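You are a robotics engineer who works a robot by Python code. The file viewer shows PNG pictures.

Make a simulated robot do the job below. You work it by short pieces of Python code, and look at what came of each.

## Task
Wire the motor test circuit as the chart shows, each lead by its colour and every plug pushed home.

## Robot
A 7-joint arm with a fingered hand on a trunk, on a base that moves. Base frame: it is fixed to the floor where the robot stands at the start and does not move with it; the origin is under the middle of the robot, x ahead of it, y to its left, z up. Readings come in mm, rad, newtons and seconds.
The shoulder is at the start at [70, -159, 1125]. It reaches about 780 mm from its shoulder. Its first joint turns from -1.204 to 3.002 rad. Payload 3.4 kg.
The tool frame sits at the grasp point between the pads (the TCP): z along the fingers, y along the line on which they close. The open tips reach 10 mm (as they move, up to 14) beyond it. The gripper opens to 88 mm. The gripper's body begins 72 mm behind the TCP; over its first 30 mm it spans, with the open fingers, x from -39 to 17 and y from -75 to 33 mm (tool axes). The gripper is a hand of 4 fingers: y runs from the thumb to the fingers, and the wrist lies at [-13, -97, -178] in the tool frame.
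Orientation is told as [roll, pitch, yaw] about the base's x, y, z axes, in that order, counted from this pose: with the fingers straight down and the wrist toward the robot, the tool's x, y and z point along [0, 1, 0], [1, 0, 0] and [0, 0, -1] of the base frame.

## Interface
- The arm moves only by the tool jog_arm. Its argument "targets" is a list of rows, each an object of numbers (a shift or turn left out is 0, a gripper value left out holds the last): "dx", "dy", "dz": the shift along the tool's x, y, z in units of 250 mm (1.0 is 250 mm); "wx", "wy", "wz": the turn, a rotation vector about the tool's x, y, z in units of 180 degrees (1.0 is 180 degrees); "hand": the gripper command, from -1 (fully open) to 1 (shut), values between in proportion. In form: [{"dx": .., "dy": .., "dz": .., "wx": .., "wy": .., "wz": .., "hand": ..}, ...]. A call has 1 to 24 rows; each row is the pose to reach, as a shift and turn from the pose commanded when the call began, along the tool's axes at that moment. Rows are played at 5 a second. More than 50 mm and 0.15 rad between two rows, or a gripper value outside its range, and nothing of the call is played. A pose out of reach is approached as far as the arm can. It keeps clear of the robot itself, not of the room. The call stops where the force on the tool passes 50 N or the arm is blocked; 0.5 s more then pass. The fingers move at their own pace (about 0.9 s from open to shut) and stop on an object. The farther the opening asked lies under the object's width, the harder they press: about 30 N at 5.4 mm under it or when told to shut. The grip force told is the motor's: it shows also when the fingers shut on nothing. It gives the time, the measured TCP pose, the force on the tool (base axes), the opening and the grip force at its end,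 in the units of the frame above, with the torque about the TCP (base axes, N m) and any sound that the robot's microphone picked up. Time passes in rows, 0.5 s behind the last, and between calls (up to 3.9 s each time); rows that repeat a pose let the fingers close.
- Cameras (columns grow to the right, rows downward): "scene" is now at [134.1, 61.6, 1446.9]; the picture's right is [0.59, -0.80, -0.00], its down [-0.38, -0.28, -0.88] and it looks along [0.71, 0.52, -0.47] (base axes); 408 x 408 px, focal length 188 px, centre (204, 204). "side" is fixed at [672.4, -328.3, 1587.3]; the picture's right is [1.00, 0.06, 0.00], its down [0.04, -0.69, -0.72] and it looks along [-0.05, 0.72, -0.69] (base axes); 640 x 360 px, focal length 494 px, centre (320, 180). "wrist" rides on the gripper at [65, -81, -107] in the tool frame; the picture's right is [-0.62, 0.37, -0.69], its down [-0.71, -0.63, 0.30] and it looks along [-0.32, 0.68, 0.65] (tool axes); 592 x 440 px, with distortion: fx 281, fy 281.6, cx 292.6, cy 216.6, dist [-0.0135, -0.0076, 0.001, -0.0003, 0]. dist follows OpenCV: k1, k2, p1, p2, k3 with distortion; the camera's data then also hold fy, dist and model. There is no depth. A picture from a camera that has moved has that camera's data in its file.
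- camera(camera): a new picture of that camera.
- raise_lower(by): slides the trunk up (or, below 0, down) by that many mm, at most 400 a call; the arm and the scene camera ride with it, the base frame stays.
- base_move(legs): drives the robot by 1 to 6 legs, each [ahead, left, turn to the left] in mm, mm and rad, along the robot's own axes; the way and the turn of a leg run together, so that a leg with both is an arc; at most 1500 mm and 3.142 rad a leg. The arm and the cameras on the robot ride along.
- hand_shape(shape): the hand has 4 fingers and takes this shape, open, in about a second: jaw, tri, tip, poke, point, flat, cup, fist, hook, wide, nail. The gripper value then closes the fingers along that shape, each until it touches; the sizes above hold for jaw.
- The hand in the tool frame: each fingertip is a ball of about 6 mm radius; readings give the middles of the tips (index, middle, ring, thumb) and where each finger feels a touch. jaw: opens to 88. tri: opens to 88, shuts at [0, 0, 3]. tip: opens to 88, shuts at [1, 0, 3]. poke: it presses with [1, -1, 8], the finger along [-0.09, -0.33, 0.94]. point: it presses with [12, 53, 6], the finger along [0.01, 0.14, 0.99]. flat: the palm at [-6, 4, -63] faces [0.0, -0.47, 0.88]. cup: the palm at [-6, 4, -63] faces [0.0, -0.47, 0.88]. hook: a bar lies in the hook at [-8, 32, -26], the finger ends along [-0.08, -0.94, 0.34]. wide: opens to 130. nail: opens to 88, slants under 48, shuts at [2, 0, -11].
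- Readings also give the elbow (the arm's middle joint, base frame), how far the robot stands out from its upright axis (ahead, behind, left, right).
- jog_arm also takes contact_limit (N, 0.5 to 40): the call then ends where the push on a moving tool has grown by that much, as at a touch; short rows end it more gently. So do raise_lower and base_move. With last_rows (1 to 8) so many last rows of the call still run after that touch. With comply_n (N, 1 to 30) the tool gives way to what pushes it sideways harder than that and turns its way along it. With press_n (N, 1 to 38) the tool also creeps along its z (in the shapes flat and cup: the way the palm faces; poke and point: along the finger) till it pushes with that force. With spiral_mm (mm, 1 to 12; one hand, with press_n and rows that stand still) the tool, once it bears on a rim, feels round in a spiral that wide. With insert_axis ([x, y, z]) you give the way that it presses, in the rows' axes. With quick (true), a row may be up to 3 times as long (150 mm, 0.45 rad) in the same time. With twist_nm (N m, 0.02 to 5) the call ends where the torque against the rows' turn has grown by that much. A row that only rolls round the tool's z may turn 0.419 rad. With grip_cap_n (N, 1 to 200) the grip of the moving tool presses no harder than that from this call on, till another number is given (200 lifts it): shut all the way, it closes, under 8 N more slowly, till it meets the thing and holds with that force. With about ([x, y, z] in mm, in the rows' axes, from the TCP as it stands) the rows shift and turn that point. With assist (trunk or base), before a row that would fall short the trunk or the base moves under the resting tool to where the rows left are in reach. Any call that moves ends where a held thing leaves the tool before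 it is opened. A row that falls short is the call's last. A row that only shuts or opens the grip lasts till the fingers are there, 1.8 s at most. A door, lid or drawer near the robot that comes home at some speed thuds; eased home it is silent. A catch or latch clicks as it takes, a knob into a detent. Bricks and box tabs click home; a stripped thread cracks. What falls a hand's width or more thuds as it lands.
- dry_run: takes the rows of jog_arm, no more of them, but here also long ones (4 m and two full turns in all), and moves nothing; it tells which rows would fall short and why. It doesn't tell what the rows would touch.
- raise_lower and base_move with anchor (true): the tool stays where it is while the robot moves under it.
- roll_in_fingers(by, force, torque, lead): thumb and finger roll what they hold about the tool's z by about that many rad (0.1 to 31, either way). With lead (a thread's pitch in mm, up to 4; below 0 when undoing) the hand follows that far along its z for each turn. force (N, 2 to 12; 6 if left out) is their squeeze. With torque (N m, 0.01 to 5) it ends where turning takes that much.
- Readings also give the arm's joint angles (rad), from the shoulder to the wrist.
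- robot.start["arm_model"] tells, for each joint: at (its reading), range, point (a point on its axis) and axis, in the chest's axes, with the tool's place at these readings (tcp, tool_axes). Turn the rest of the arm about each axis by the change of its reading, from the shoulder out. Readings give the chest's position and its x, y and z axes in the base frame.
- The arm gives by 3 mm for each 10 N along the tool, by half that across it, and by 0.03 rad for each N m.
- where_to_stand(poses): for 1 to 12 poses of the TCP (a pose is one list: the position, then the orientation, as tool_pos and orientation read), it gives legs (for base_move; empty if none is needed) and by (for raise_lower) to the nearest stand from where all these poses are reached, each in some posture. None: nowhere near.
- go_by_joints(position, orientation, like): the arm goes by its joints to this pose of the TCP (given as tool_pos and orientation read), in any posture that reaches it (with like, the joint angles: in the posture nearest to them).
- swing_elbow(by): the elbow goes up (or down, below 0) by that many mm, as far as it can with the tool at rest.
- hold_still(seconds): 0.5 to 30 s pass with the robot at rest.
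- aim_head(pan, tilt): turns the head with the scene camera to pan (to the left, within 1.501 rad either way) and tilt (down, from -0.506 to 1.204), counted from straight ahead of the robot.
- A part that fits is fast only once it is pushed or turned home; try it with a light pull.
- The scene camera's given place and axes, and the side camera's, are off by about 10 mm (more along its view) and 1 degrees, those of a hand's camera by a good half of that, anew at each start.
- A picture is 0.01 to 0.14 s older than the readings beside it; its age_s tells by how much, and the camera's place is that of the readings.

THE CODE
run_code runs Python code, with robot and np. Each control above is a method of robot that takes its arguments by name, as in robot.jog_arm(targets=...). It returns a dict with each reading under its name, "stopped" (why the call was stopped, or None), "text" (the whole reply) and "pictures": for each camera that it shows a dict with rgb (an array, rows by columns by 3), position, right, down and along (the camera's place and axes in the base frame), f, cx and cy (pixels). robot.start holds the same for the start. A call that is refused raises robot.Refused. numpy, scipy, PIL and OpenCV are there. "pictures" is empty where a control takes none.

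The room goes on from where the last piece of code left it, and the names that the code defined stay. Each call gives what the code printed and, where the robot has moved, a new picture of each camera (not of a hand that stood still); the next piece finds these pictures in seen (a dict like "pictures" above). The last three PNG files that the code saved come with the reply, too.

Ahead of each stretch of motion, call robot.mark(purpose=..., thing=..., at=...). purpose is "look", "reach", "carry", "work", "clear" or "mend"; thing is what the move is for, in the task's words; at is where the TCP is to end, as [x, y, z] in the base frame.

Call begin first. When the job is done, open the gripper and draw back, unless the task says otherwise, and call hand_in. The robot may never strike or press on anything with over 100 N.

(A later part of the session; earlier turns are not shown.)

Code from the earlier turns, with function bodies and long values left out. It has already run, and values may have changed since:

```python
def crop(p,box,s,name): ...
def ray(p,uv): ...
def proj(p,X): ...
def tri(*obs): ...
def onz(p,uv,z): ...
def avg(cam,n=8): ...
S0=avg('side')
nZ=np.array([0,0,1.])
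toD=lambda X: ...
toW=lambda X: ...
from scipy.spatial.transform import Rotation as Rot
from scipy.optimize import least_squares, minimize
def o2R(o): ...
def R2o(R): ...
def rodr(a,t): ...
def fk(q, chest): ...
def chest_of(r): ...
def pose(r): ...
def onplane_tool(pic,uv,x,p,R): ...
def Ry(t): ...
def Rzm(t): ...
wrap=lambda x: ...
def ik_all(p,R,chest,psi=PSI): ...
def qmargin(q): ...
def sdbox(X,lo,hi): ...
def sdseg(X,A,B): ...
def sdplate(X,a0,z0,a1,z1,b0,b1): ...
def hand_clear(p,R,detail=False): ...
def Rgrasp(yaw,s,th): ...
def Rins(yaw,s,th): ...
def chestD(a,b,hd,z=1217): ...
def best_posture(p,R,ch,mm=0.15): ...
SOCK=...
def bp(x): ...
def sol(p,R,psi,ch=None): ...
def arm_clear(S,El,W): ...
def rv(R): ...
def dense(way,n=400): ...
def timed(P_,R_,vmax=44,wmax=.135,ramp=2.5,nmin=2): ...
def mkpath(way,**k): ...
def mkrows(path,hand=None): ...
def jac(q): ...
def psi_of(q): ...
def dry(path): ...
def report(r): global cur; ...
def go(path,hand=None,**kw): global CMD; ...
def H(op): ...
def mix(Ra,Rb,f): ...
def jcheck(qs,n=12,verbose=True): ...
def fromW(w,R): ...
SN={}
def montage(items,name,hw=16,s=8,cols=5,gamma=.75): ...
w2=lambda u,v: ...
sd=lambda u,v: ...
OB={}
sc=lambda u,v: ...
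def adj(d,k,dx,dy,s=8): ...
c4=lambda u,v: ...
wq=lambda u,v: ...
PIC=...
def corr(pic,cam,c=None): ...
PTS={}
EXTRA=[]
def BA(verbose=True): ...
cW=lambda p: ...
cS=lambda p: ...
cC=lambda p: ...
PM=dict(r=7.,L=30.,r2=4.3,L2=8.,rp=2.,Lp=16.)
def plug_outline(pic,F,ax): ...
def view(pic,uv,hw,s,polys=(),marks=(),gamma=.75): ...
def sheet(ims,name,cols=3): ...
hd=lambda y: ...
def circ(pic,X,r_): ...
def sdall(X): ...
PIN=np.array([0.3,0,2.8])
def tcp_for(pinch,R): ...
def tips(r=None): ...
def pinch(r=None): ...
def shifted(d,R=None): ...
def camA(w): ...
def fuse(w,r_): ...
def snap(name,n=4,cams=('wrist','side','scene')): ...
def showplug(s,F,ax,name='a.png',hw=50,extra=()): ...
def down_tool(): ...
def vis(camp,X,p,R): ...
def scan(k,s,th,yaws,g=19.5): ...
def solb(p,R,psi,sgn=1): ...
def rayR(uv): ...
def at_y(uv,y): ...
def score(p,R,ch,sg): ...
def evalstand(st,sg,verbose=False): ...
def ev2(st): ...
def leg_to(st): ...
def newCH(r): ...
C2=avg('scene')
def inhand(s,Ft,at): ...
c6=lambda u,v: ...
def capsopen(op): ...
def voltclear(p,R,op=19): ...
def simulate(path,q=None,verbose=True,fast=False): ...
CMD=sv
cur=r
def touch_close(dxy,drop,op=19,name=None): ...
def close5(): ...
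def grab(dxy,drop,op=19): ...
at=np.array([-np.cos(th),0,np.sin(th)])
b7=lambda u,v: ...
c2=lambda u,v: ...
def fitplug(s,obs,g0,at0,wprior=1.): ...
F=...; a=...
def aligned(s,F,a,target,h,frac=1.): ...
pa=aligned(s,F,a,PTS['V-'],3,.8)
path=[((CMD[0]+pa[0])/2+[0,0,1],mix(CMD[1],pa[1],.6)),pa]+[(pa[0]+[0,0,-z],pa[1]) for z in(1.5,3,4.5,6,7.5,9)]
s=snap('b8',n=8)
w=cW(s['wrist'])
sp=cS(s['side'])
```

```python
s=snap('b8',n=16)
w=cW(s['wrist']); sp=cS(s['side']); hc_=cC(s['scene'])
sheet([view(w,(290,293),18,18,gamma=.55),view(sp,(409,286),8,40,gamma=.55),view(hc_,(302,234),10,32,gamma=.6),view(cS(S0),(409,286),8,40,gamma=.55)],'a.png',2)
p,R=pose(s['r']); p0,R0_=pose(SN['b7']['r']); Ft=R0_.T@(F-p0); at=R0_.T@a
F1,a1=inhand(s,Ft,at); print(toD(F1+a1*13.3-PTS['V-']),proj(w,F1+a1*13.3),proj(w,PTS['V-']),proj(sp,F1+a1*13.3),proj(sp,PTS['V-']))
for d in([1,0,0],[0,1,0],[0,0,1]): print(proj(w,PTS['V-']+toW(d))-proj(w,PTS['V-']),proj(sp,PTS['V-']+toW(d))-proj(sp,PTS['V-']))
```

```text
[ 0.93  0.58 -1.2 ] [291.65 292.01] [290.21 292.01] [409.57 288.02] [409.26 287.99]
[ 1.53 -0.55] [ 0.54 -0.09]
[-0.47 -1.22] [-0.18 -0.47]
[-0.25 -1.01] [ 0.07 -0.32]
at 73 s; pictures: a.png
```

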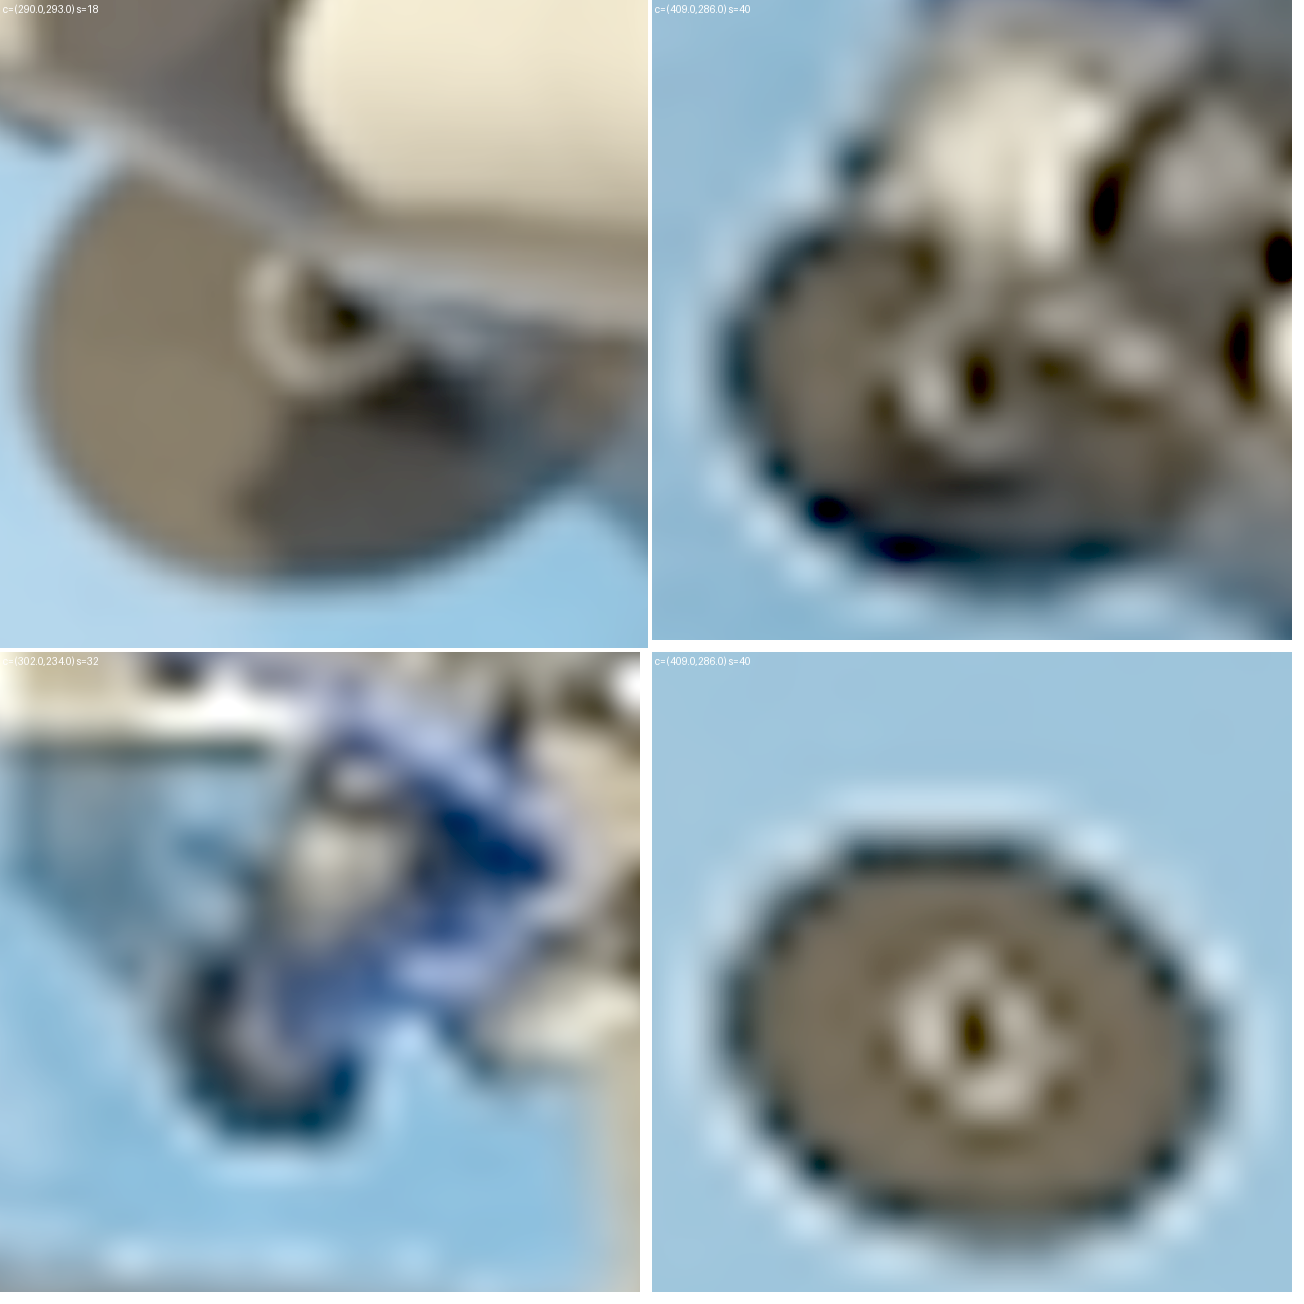

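```python
pb=shifted(toW([-1.3,-0.7,0]))
r=go([pb]*5,hand=1,press_n=4,insert_axis=down_tool())
s=snap('b9',n=8)
w=cW(s['wrist']); sp=cS(s['side'])
print(toD(pinch(s['r'])))
sheet([view(w,(285,262),45,7),view(sp,(410,280),14,22,gamma=.6)],'a.png',2)
```

```text
stopped None | tcpD [824.71 -27.44 872.7 ] | err [0. 0. 0.] [0. 0. 0.] | F [ 0.7  -0.08  3.  ] M [0.01, -0.02, -0.01] | open 3.3 4.9 | q [ 1.78  1.23 -0.4   1.21 -2.5   1.62  1.26] psi -14 trunk 1213
    mean force: [0.04, 0.32, 2.41]
    fingertips: [[1.5, 8.8, 4.2], [-7.4, -2.5, -47.3], [-20.5, -4.2, -53.3], [-0.2, -10.4, 2.3]]
    touch: [[1.2, 5.7, 3.7], -, -, [1.1, -7.4, 3.4]]
    joints allow a turn about the tool's z of: [2.269, -0.524]
[821.44 -26.1  871.06]
at 74 s; pictures: scene, wrist, side, a.png
```

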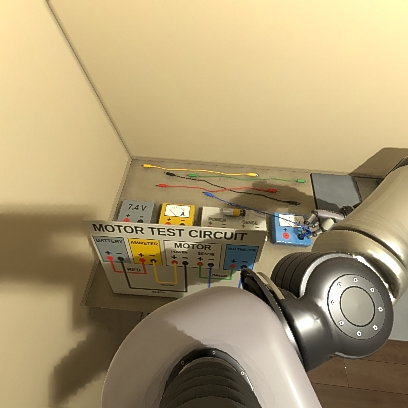

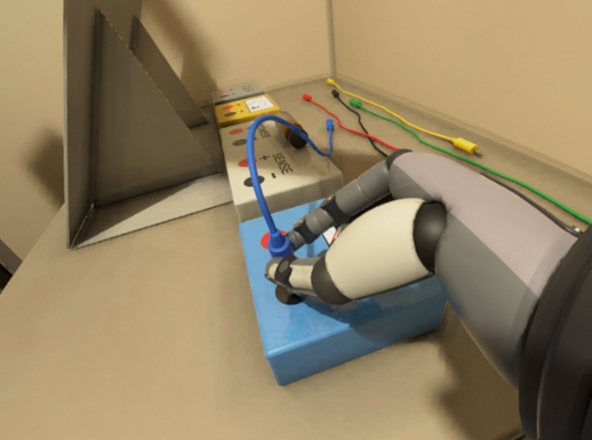

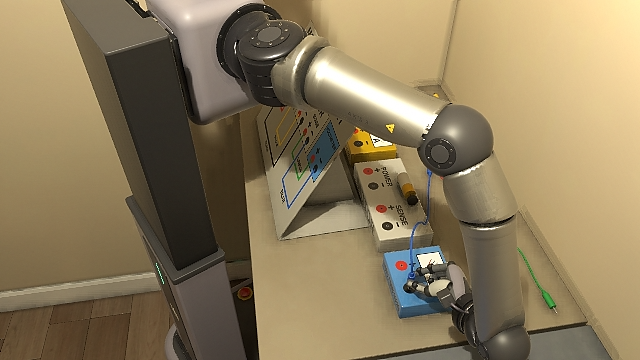

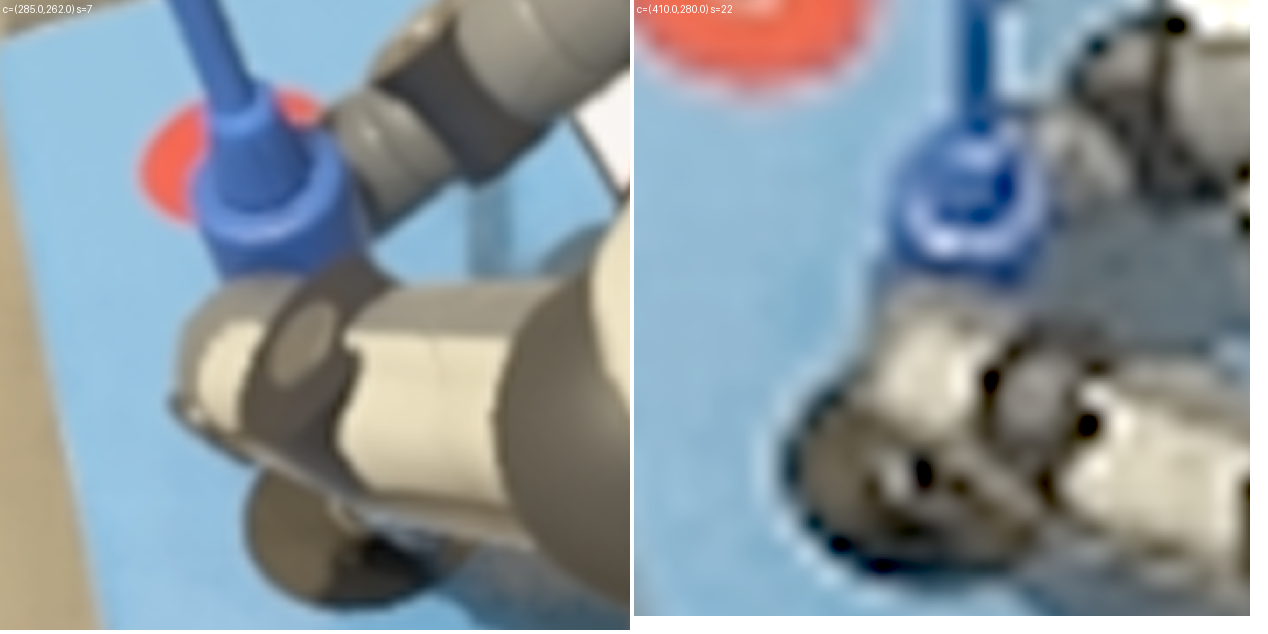

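```python
r=go([CMD]*7,hand=1,press_n=8,insert_axis=down_tool(),grip_cap_n=7)
s=snap('b10',n=8)
w=cW(s['wrist']); sp=cS(s['side'])
print(toD(pinch(s['r'])))
sheet([view(w,(285,262),45,7),view(sp,(410,280),14,22,gamma=.6)],'a.png',2)
```

```text
stopped None | tcpD [824.47 -27.58 872.4 ] | err [0. 0. 0.] [0. 0. 0.] | F [-0.69 -0.65  5.9 ] M [0.0, 0.02, 0.01] | open 3.2 7.1 | q [ 1.76  1.23 -0.38  1.2  -2.51  1.62  1.26] psi -14 trunk 1213
    mean force: [0.17, -0.06, 5.55]
    fingertips: [[1.9, 8.8, 4.0], [-6.8, -2.1, -48.8], [-20.9, -4.5, -54.3], [2.1, -9.6, 2.1]]
    touch: [[1.8, 6.0, 5.1], -, -, [1.7, -6.0, 2.9]]
    joints allow a turn about the tool's z of: [2.269, -0.524]
[820.91 -26.18 872.19]
at 76 s; pictures: scene, wrist, side, a.png
```

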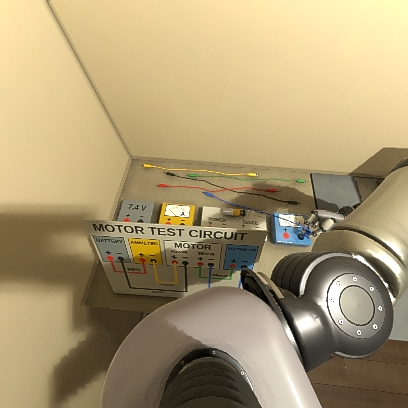

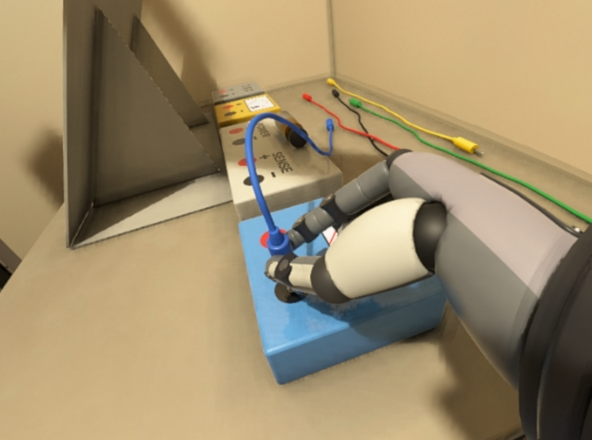

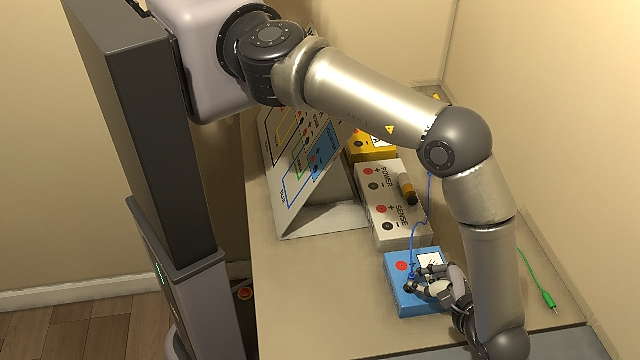

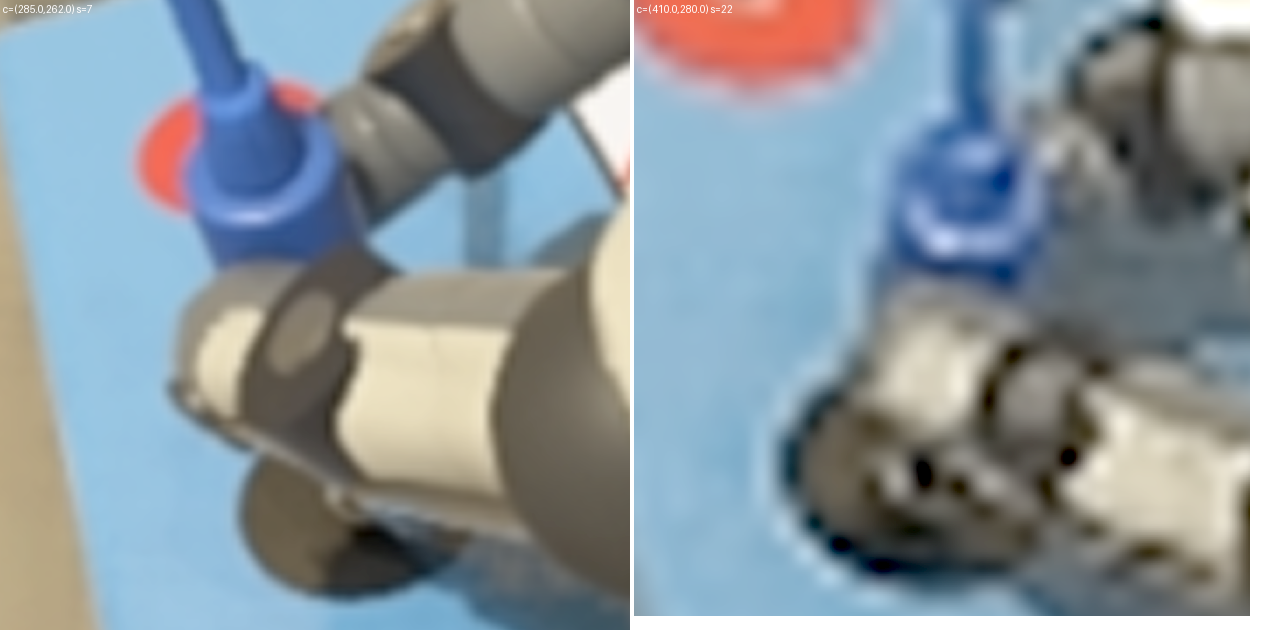

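```python
def about(pt,Q,d=(0,0,0),base=None):
    p,R=CMD if base is None else base; return (pt+Q@(p-pt)+np.array(d),Q@R)
Q=Rot.from_rotvec(toW(np.radians([-3.3,-0.7,0]))).as_matrix()
pc_=CMD[0]+CMD[1]@PIN
pb=about(pc_,Q,toW([-0.6,0,3.5]))
r=go([shifted([0,0,3.]),pb,pb],hand=1,grip_cap_n=5)
s=snap('b11',n=16)
w=cW(s['wrist']); sp=cS(s['side']); hc_=cC(s['scene'])
print(toD(pinch(s['r'])))
sheet([view(w,(287,268),40,8,gamma=.6),view(sp,(409,283),10,32,gamma=.55)],'a.png',2)
```

```text
stopped None | tcpD [823.78 -27.82 873.6 ] | err [-0.07 -0.31 -2.42] [0.01 0.17 0.  ] | F [-0.24  0.68  2.7 ] M [0.06, 0.0, 0.03] | open 1.3 5.3 | q [ 1.86  1.18 -0.53  1.28 -2.47  1.56  1.22] psi -17 trunk 1213
    fingertips: [[0.8, 9.4, 4.6], [-7.1, -2.2, -48.5], [-20.9, -4.5, -54.3], [0.3, -10.9, 2.9]]
    touch: [[1.0, 5.6, 6.0], -, -, [2.9, -6.5, 4.2]]
    joints allow a turn about the tool's z of: [2.269, -0.698]
[819.95 -25.39 871.15]
at 77 s; pictures: scene, wrist, side, a.png
```

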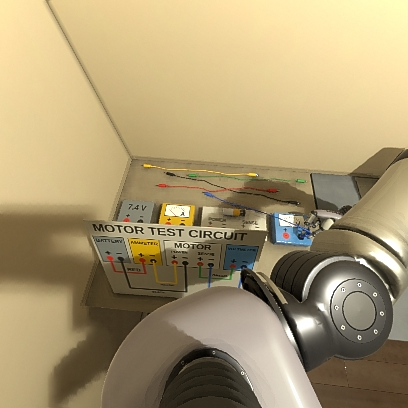

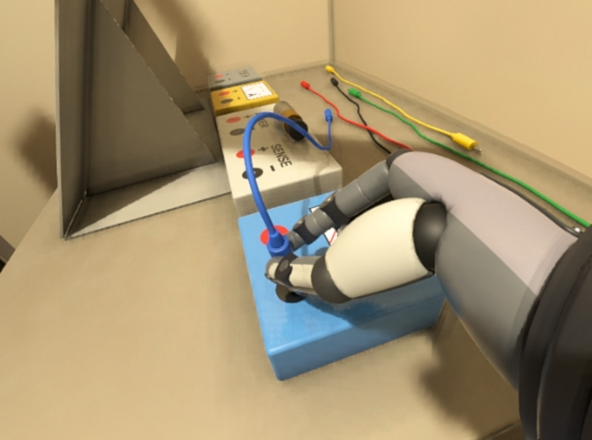

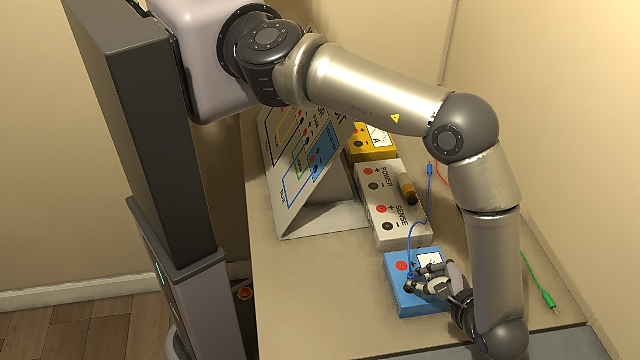

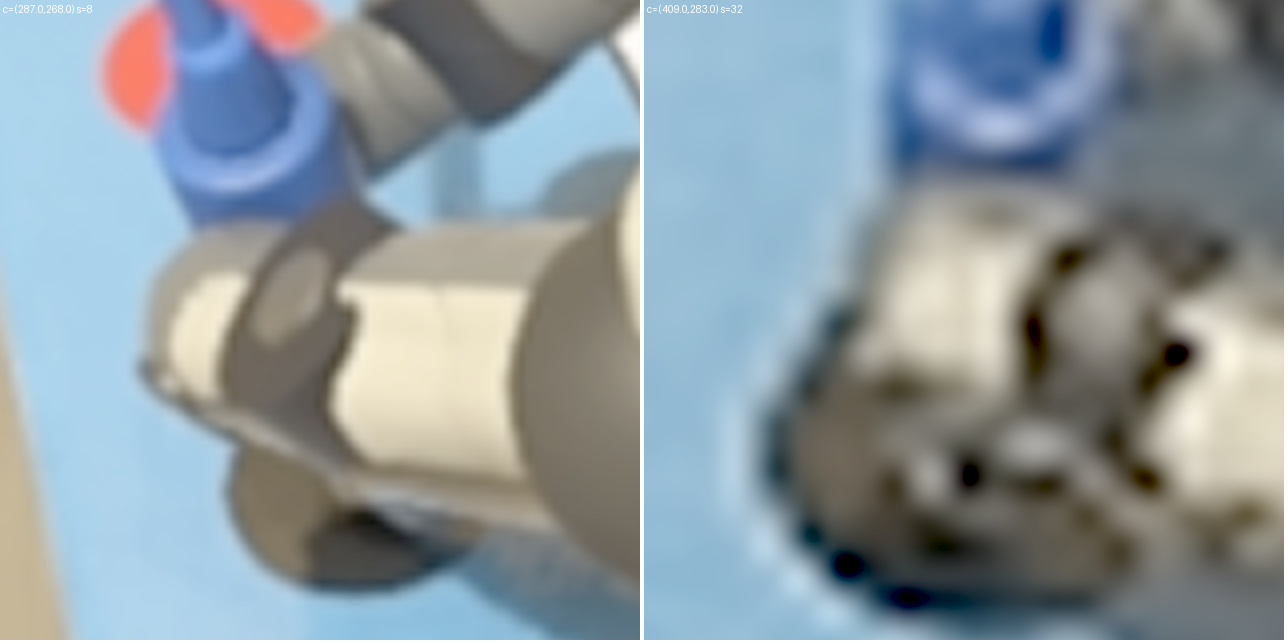

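```python
CMD=pose(cur)
r=go([shifted([0,0,z]) for z in(4,8,9)],hand=1)
s=snap('b12',n=16)
w=cW(s['wrist']); sp=cS(s['side']); hc_=cC(s['scene'])
print(toD(pinch(s['r'])),proj(w,PTS['V-']))
sheet([view(w,(287,262),42,8,gamma=.6),view(cW(SN['b7']['wrist']),(287,262),42,8,gamma=.6),view(sp,(409,280),12,28,gamma=.55),view(cS(SN['b7']['side']),(409,280),12,28,gamma=.55)],'a.png',2)
```

```text
stopped None | tcpD [822.3  -26.39 881.7 ] | err [-1.49  1.42 -0.9 ] [-0.07 -0.17 -0.  ] | F [-0.12  0.34  0.5 ] M [-0.03, -0.03, 0.02] | open 2.9 2.9 | q [ 1.91  1.15 -0.6   1.32 -2.44  1.58  1.2 ] psi -19 trunk 1213
    fingertips: [[0.8, 9.4, 4.6], [-6.8, -3.4, -46.8], [-21.3, -4.8, -52.2], [0.3, -10.9, 2.9]]
    touch: [[0.9, 6.0, 4.8], -, -, [1.1, -6.2, 4.0]]
    joints allow a turn about the tool's z of: [2.269, -0.698]
[819.   -25.55 880.  ] [294.6  294.76]
at 78 s; pictures: scene, wrist, side, a.png
```

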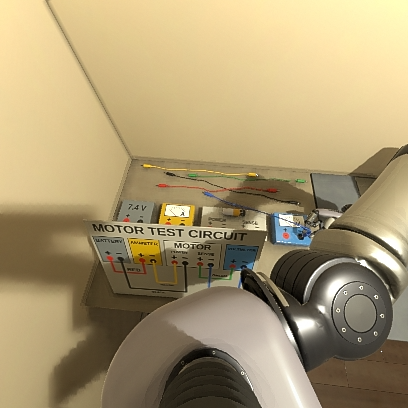

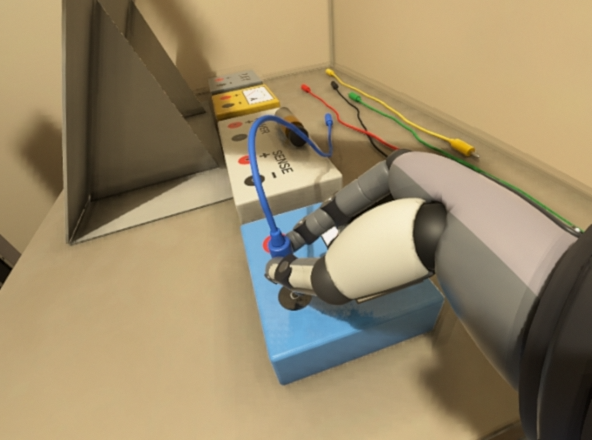

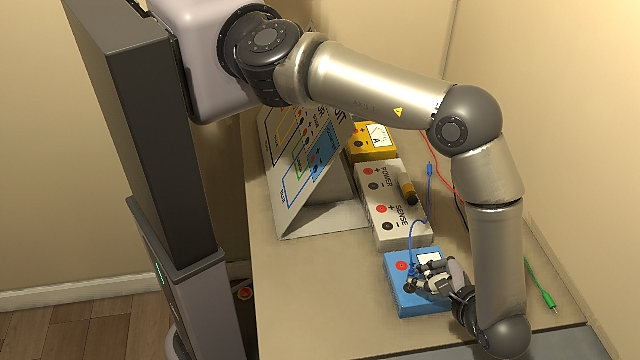

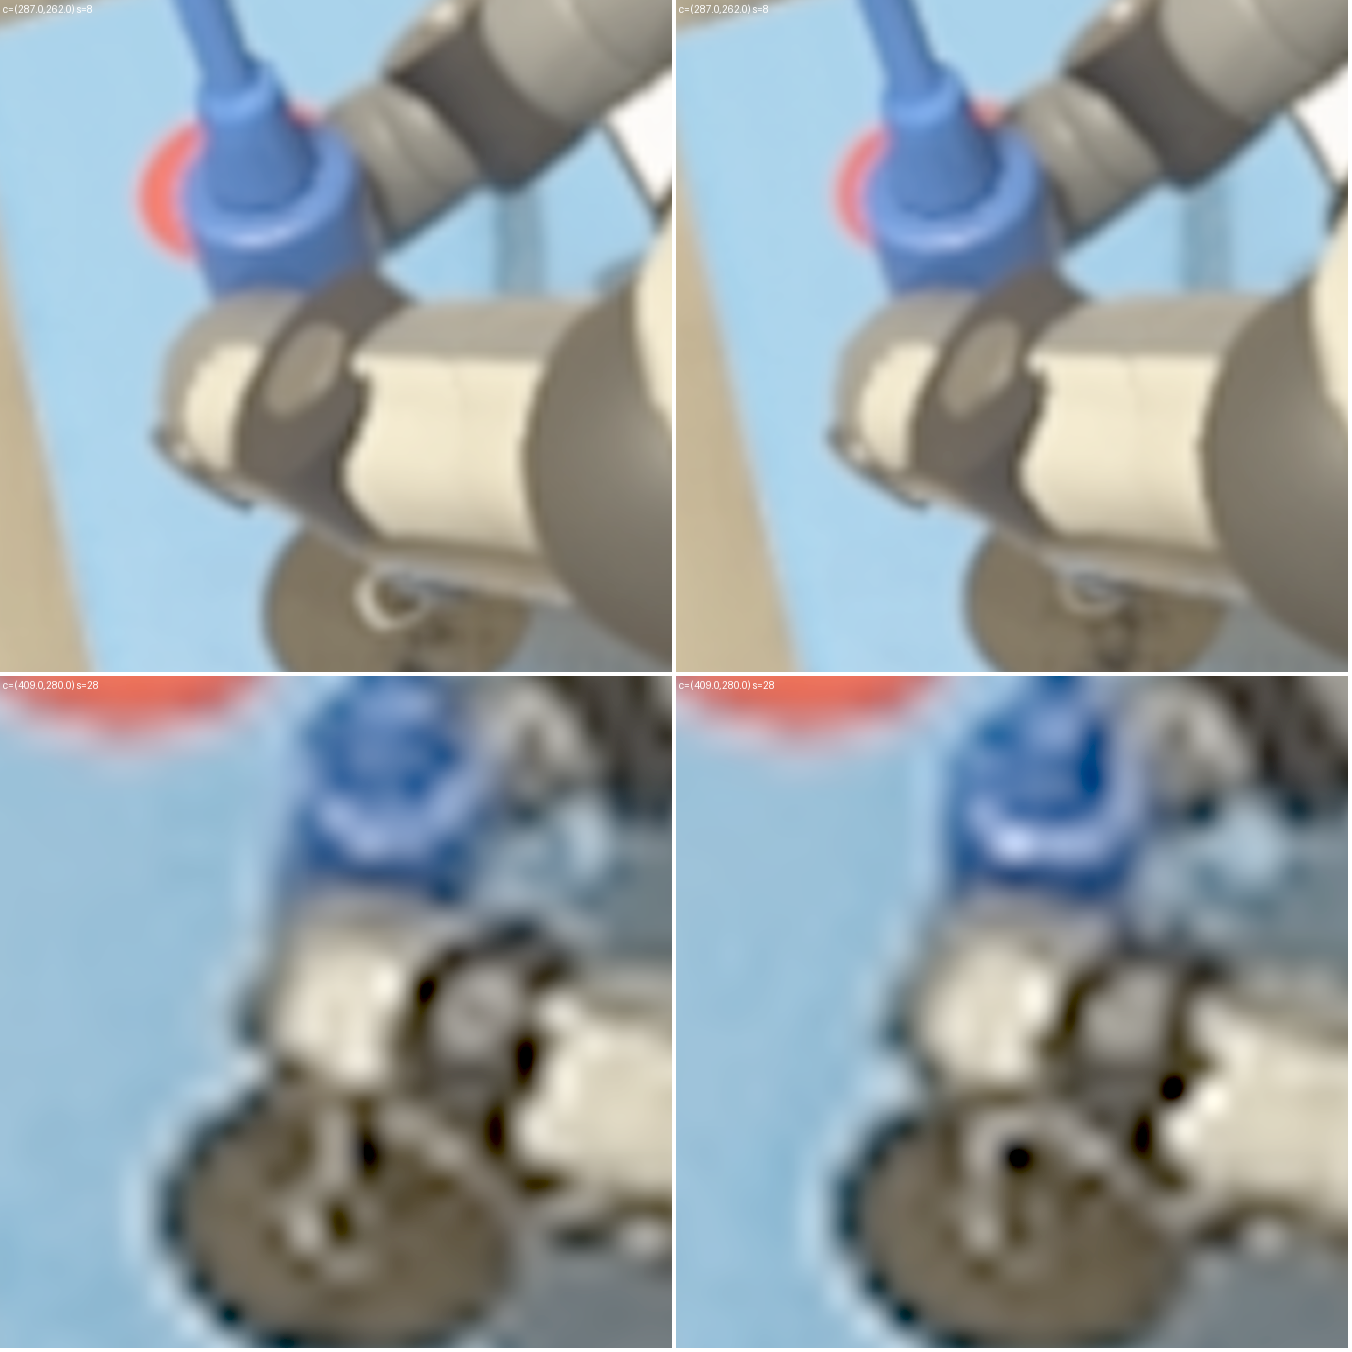

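```python
path=[shifted(toW([0.6,0.4,-z])) for z in(3,5.5,7,8.5,10,11.5,13,14.5,16)]
r=go(path,hand=1,contact_limit=3)
s=snap('b13',n=10)
w=cW(s['wrist']); sp=cS(s['side'])
print(toD(pinch(s['r'])))
sheet([view(w,(287,262),42,8,gamma=.6),view(sp,(409,280),12,28,gamma=.55)],'a.png',2)
```

```text
stopped stopped in row 9: the force on the tool changed by as much as was asked; the commanded pose now lies on the row's line, as far along as the tool got | tcpD [823.86 -27.94 867.7 ] | err [0. 0. 0.] [0. 0. 0.] | F [ 0.41 -0.   -0.4 ] M [-0.04, -0.01, -0.04] | open 0.6 4.2 | q [ 1.83  1.18 -0.49  1.27 -2.46  1.56  1.22] psi -17 trunk 1213
    fingertips: [[-0.4, 8.8, 5.1], [-6.8, -3.4, -46.8], [-21.3, -4.8, -52.2], [0.3, -10.9, 2.9]]
    touch: [[0.6, 6.7, 4.8], -, -, [1.0, -6.6, 3.8]]
    joints allow a turn about the tool's z of: [2.269, -0.698]
    stopped in row 9: the force on the tool changed by as much as was asked; the commanded pose now lies on the row's line, as far along as the tool got
[820.5  -26.07 865.7 ]
at 80 s; pictures: scene, wrist, side, a.png
```

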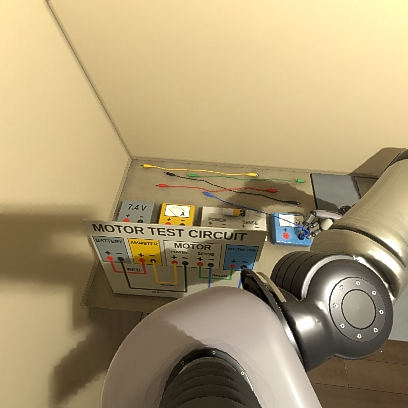

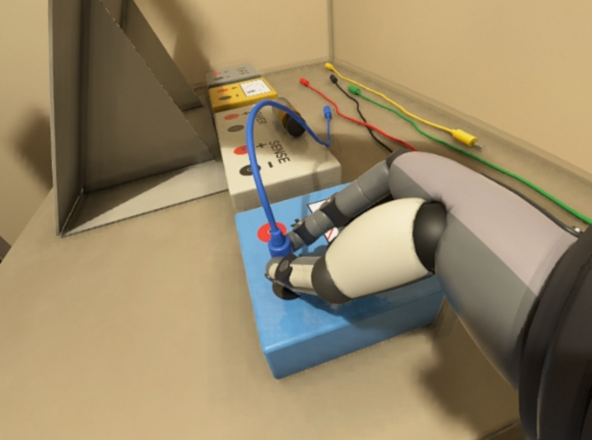

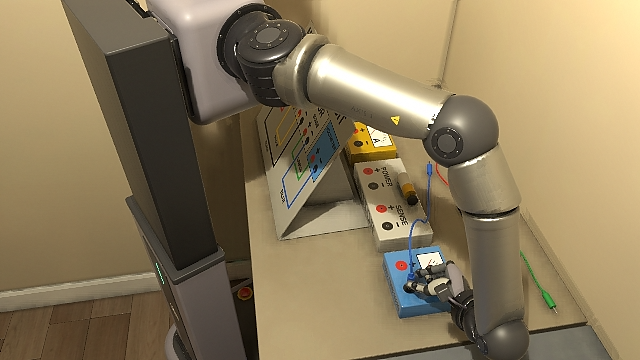

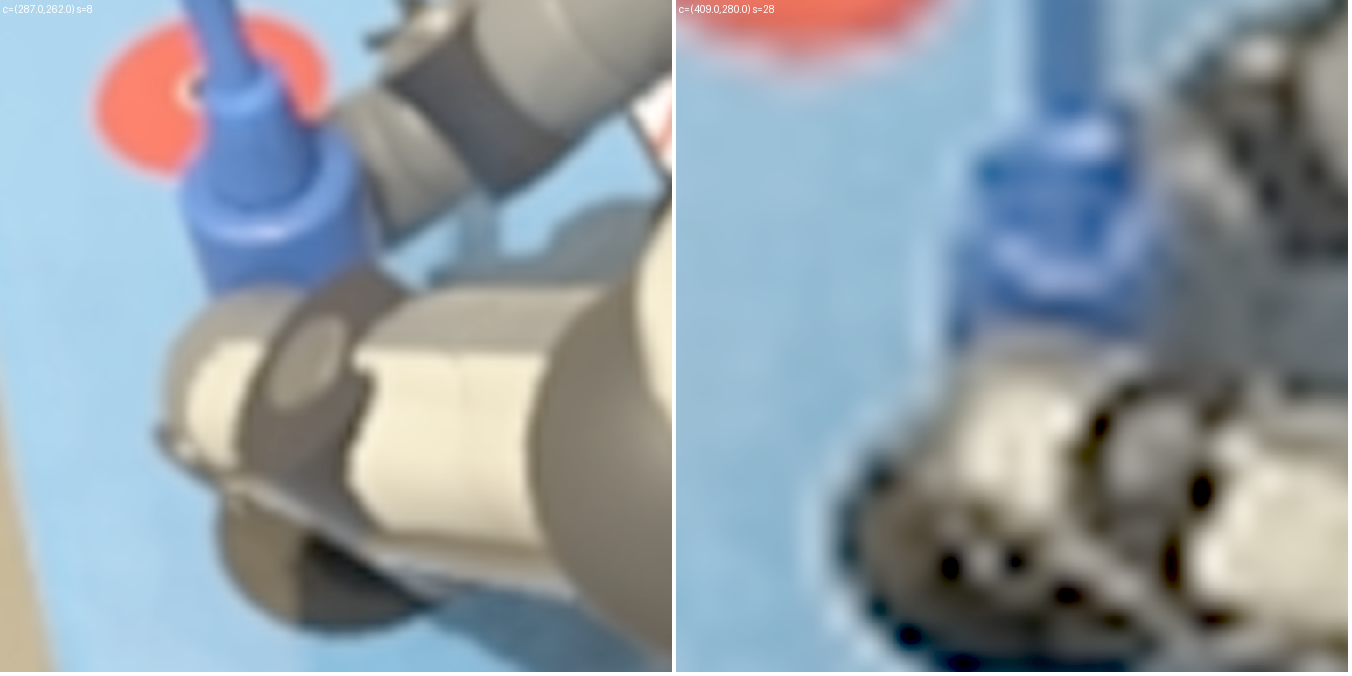

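```python
r=go([CMD]*9,hand=1,press_n=12,insert_axis=down_tool(),grip_cap_n=9)
s=snap('b14',n=10)
w=cW(s['wrist']); sp=cS(s['side'])
print(toD(pinch(s['r'])))
sheet([view(w,(287,262),42,8,gamma=.6),view(sp,(409,280),12,28,gamma=.55)],'a.png',2)
```

```text
stopped None | tcpD [824.38 -26.73 863.1 ] | err [0. 0. 0.] [0. 0. 0.] | F [ 2.18 -0.36  8.8 ] M [0.03, 0.04, -0.02] | open 2.2 8.8 | q [ 1.77  1.2  -0.42  1.24 -2.48  1.56  1.24] psi -16 trunk 1213
    mean force: [0.92, 0.01, 5.69]
    fingertips: [[1.6, 7.6, 4.0], [-6.7, -2.6, -48.5], [-20.8, -4.1, -55.5], [2.0, -10.0, 3.0]]
    touch: [[1.4, 5.7, 5.1], -, -, [2.1, -6.5, 3.1]]
    joints allow a turn about the tool's z of: [2.269, -0.698]
[820.6  -25.41 862.88]
at 82 s; pictures: scene, wrist, side, a.png
```

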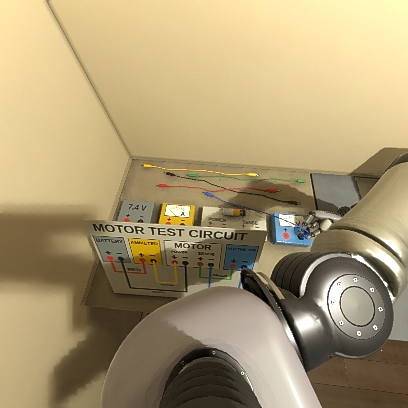

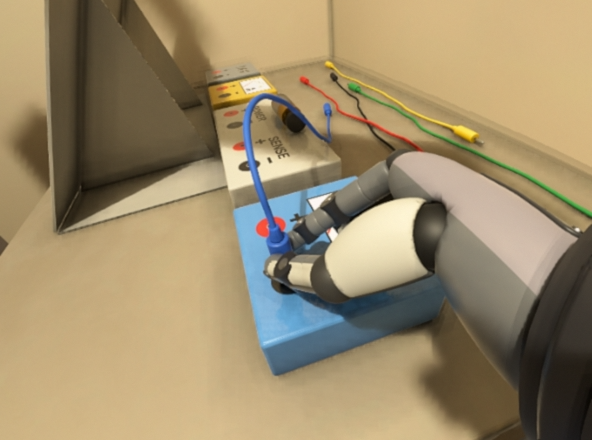

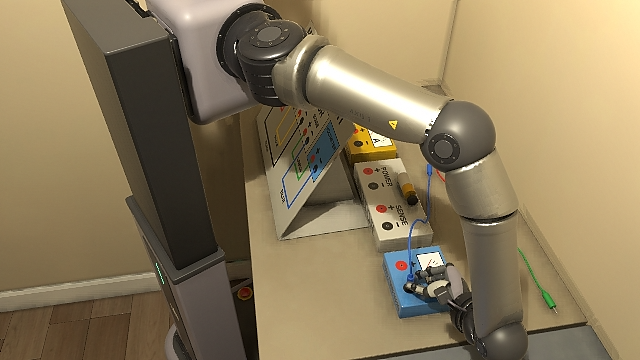

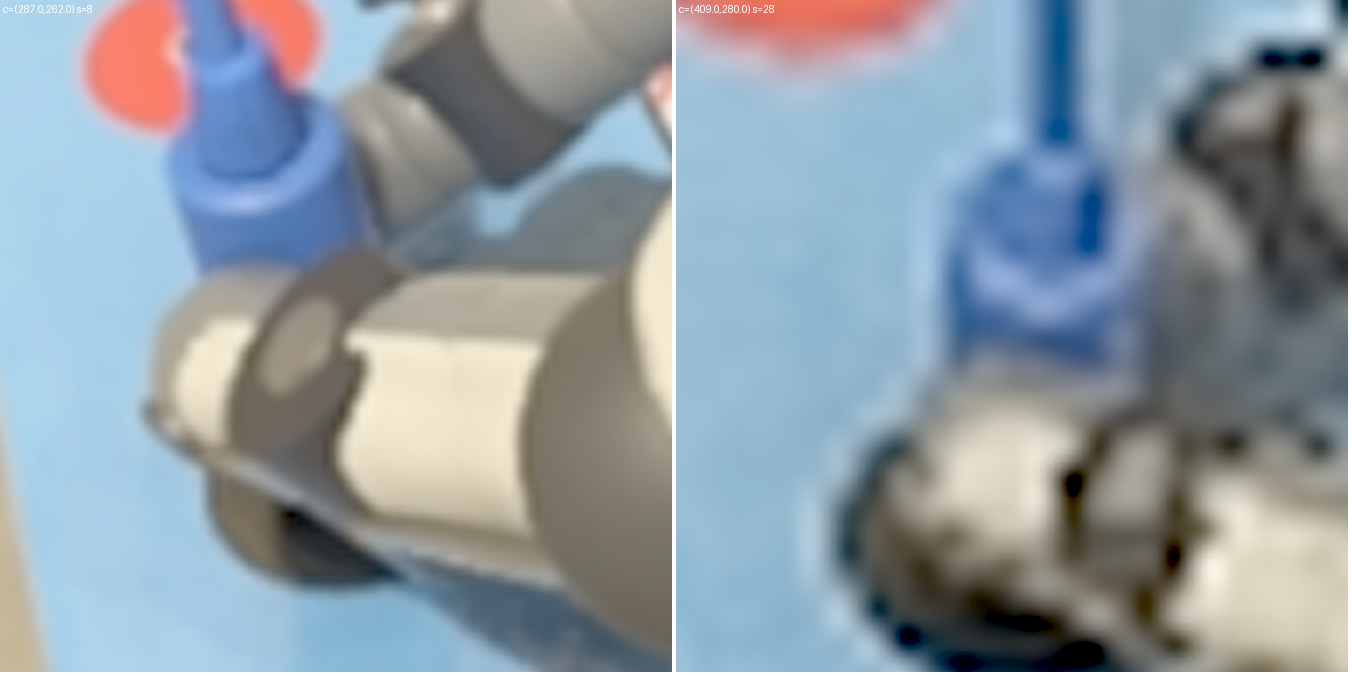

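```python
r=go([CMD]*10,hand=1,press_n=17,insert_axis=down_tool(),grip_cap_n=12)
s=snap('b15',n=10)
w=cW(s['wrist']); sp=cS(s['side'])
print(toD(pinch(s['r'])))
def axis_marks(pic,k,hs): return [proj(pic,PTS[k]+[0,0,h]) for h in hs]
sheet([view(w,(280,250),42,8,gamma=.6,polys=plug_outline(w,PTS['V-'],-nZ),marks=[proj(w,PTS['V+'])]),view(sp,(409,280),12,28,gamma=.55,polys=plug_outline(sp,PTS['V-'],-nZ))],'a.png',2)
```

```text
stopped None | tcpD [824.52 -27.39 855.6 ] | err [0. 0. 0.] [0. 0. 0.] | F [ 1.52 -0.91 12.8 ] M [0.03, 0.06, 0.02] | open 2.7 12.0 | q [ 1.71  1.22 -0.35  1.2  -2.48  1.56  1.25] psi -15 trunk 1213
    mean force: [1.57, -0.7, 10.04]
    fingertips: [[1.8, 7.2, 4.2], [-6.7, -2.6, -48.5], [-20.8, -4.1, -55.5], [1.9, -8.9, 1.7]]
    touch: [[2.2, 5.9, 5.2], -, -, [2.1, -5.9, 3.3]]
    joints allow a turn about the tool's z of: [2.269, -0.698]
    heard: snap
[821.89 -26.35 855.88]
at 85 s; pictures: scene, wrist, side, a.png
```

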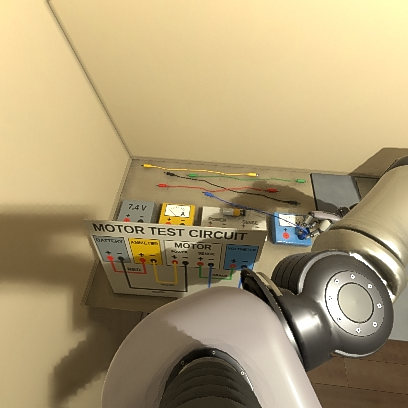

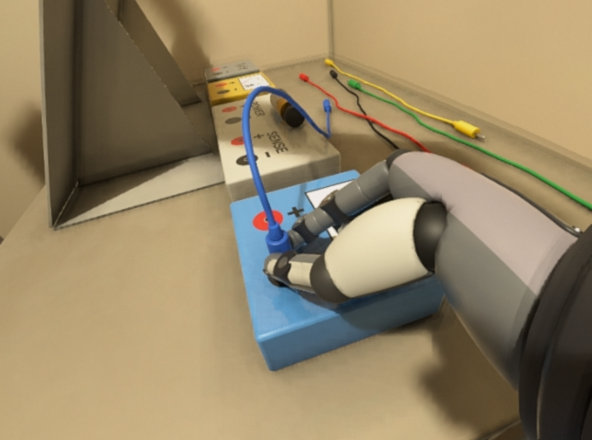

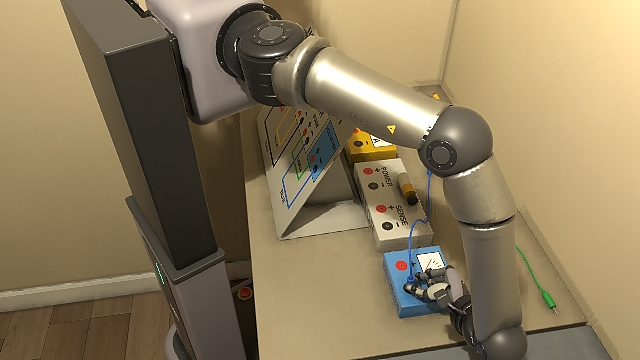

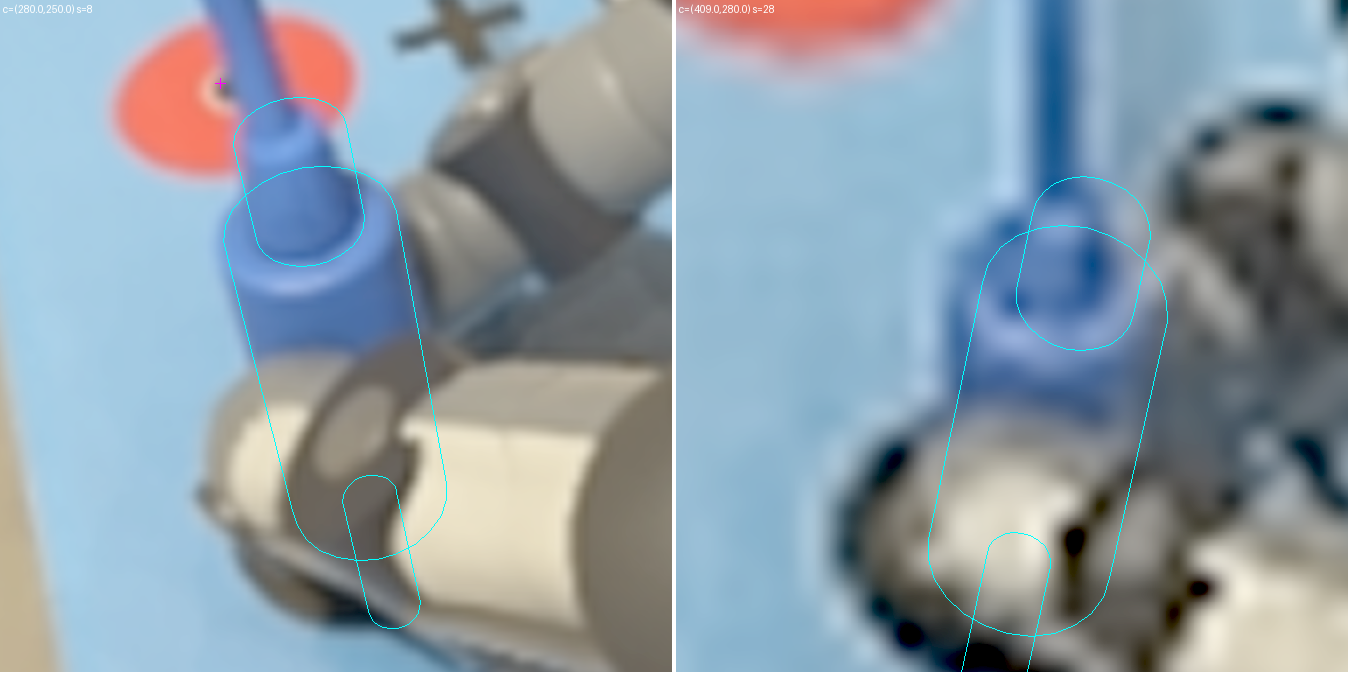

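```python
robot.mark(purpose='work',thing='blue plug in voltmeter minus, light pull',at=[round(x) for x in CMD[0]])
r=go([shifted([0,0,z]) for z in(3,5.5,6.5,6.5,6.5)],hand=1,grip_cap_n=7)
s=snap('b16',n=6)
w=cW(s['wrist']); sp=cS(s['side'])
print(toD(pinch(s['r'])))
def showhome(s,k,ref=None,name='a.png'):
    w=cW(s['wrist']); sp=cS(s['side']); c=PTS[k]+[0,0,18]
    sheet([view(w,proj(w,c),42,7,gamma=.6,polys=plug_outline(w,PTS[k],-nZ)[:2],marks=[proj(w,PTS[x]) for x in SOCK if (PTS[x]-w['position'])@w['along']>30]),view(sp,proj(sp,c),14,21,gamma=.55,polys=plug_outline(sp,PTS[k],-nZ)[:2])],name,2)
showhome(s,'V-')
```

```text
stopped None | tcpD [823.49 -27.74 859.  ] | err [-1.02 -0.35 -3.1 ] [-0.4  -0.12 -0.17] | F [ 0.96 -0.67  1.5 ] M [-0.01, 0.05, -0.01] | open 2.7 7.5 | q [ 1.76  1.2  -0.41  1.24 -2.48  1.55  1.23] psi -16 trunk 1213
    mean force: [1.81, -0.99, 2.38]
    fingertips: [[1.1, 8.0, 4.2], [-6.5, -1.7, -49.2], [-20.8, -4.1, -55.5], [-0.2, -10.1, 1.8]]
    touch: [[0.8, 5.7, 3.9], -, -, [0.3, -6.3, 3.0]]
    joints allow a turn about the tool's z of: [2.269, -0.698]
[821.03 -26.57 857.22]
at 86 s; pictures: scene, wrist, side, a.png
```

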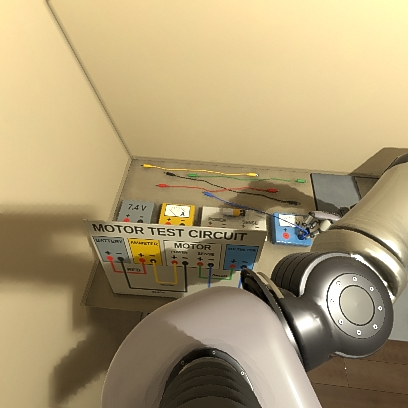

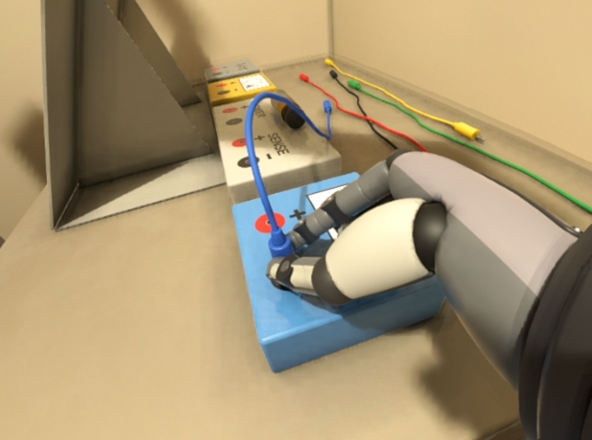

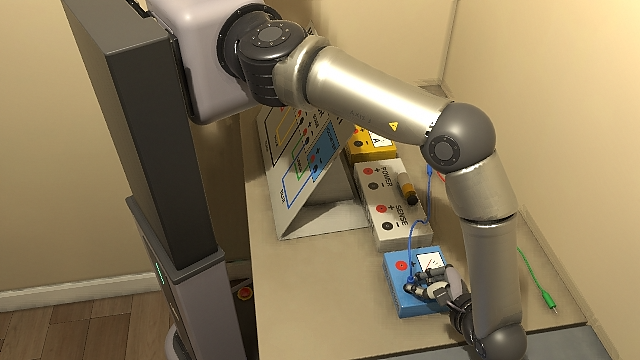

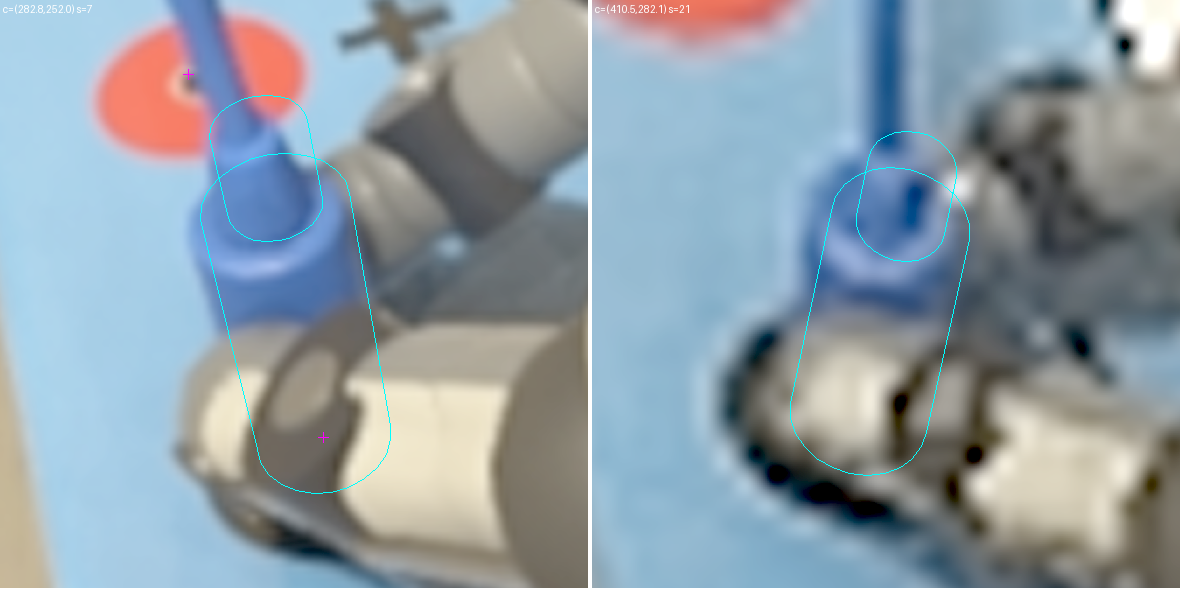

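```python
r=go([shifted(toW([0.8,-0.3,z])) for z in(2,3.3,3.3,3.3,3.3)],hand=1)
s=snap('b17',n=6); print(toD(pinch(s['r']))); showhome(s,'V-')
```

```text
stopped None | tcpD [824.81 -27.46 863.2 ] | err [-0.51  0.22 -2.2 ] [-0.4  -0.12 -0.17] | F [ 0.8   0.31 -4.4 ] M [0.0, 0.0, 0.0] | open 1.1 7.1 | q [ 1.77  1.2  -0.43  1.24 -2.47  1.56  1.23] psi -16 trunk 1213
    mean force: [0.04, -0.38, -3.86]
    fingertips: [[1.3, 9.6, 5.0], [-6.7, -1.9, -49.0], [-20.8, -4.1, -55.5], [-0.8, -10.0, 1.9]]
    touch: [[1.4, 4.7, 5.2], -, -, [0.2, -6.0, 4.5]]
    joints allow a turn about the tool's z of: [2.269, -0.698]
[822.34 -25.4  860.5 ]
at 87 s; pictures: scene, wrist, side, a.png
```

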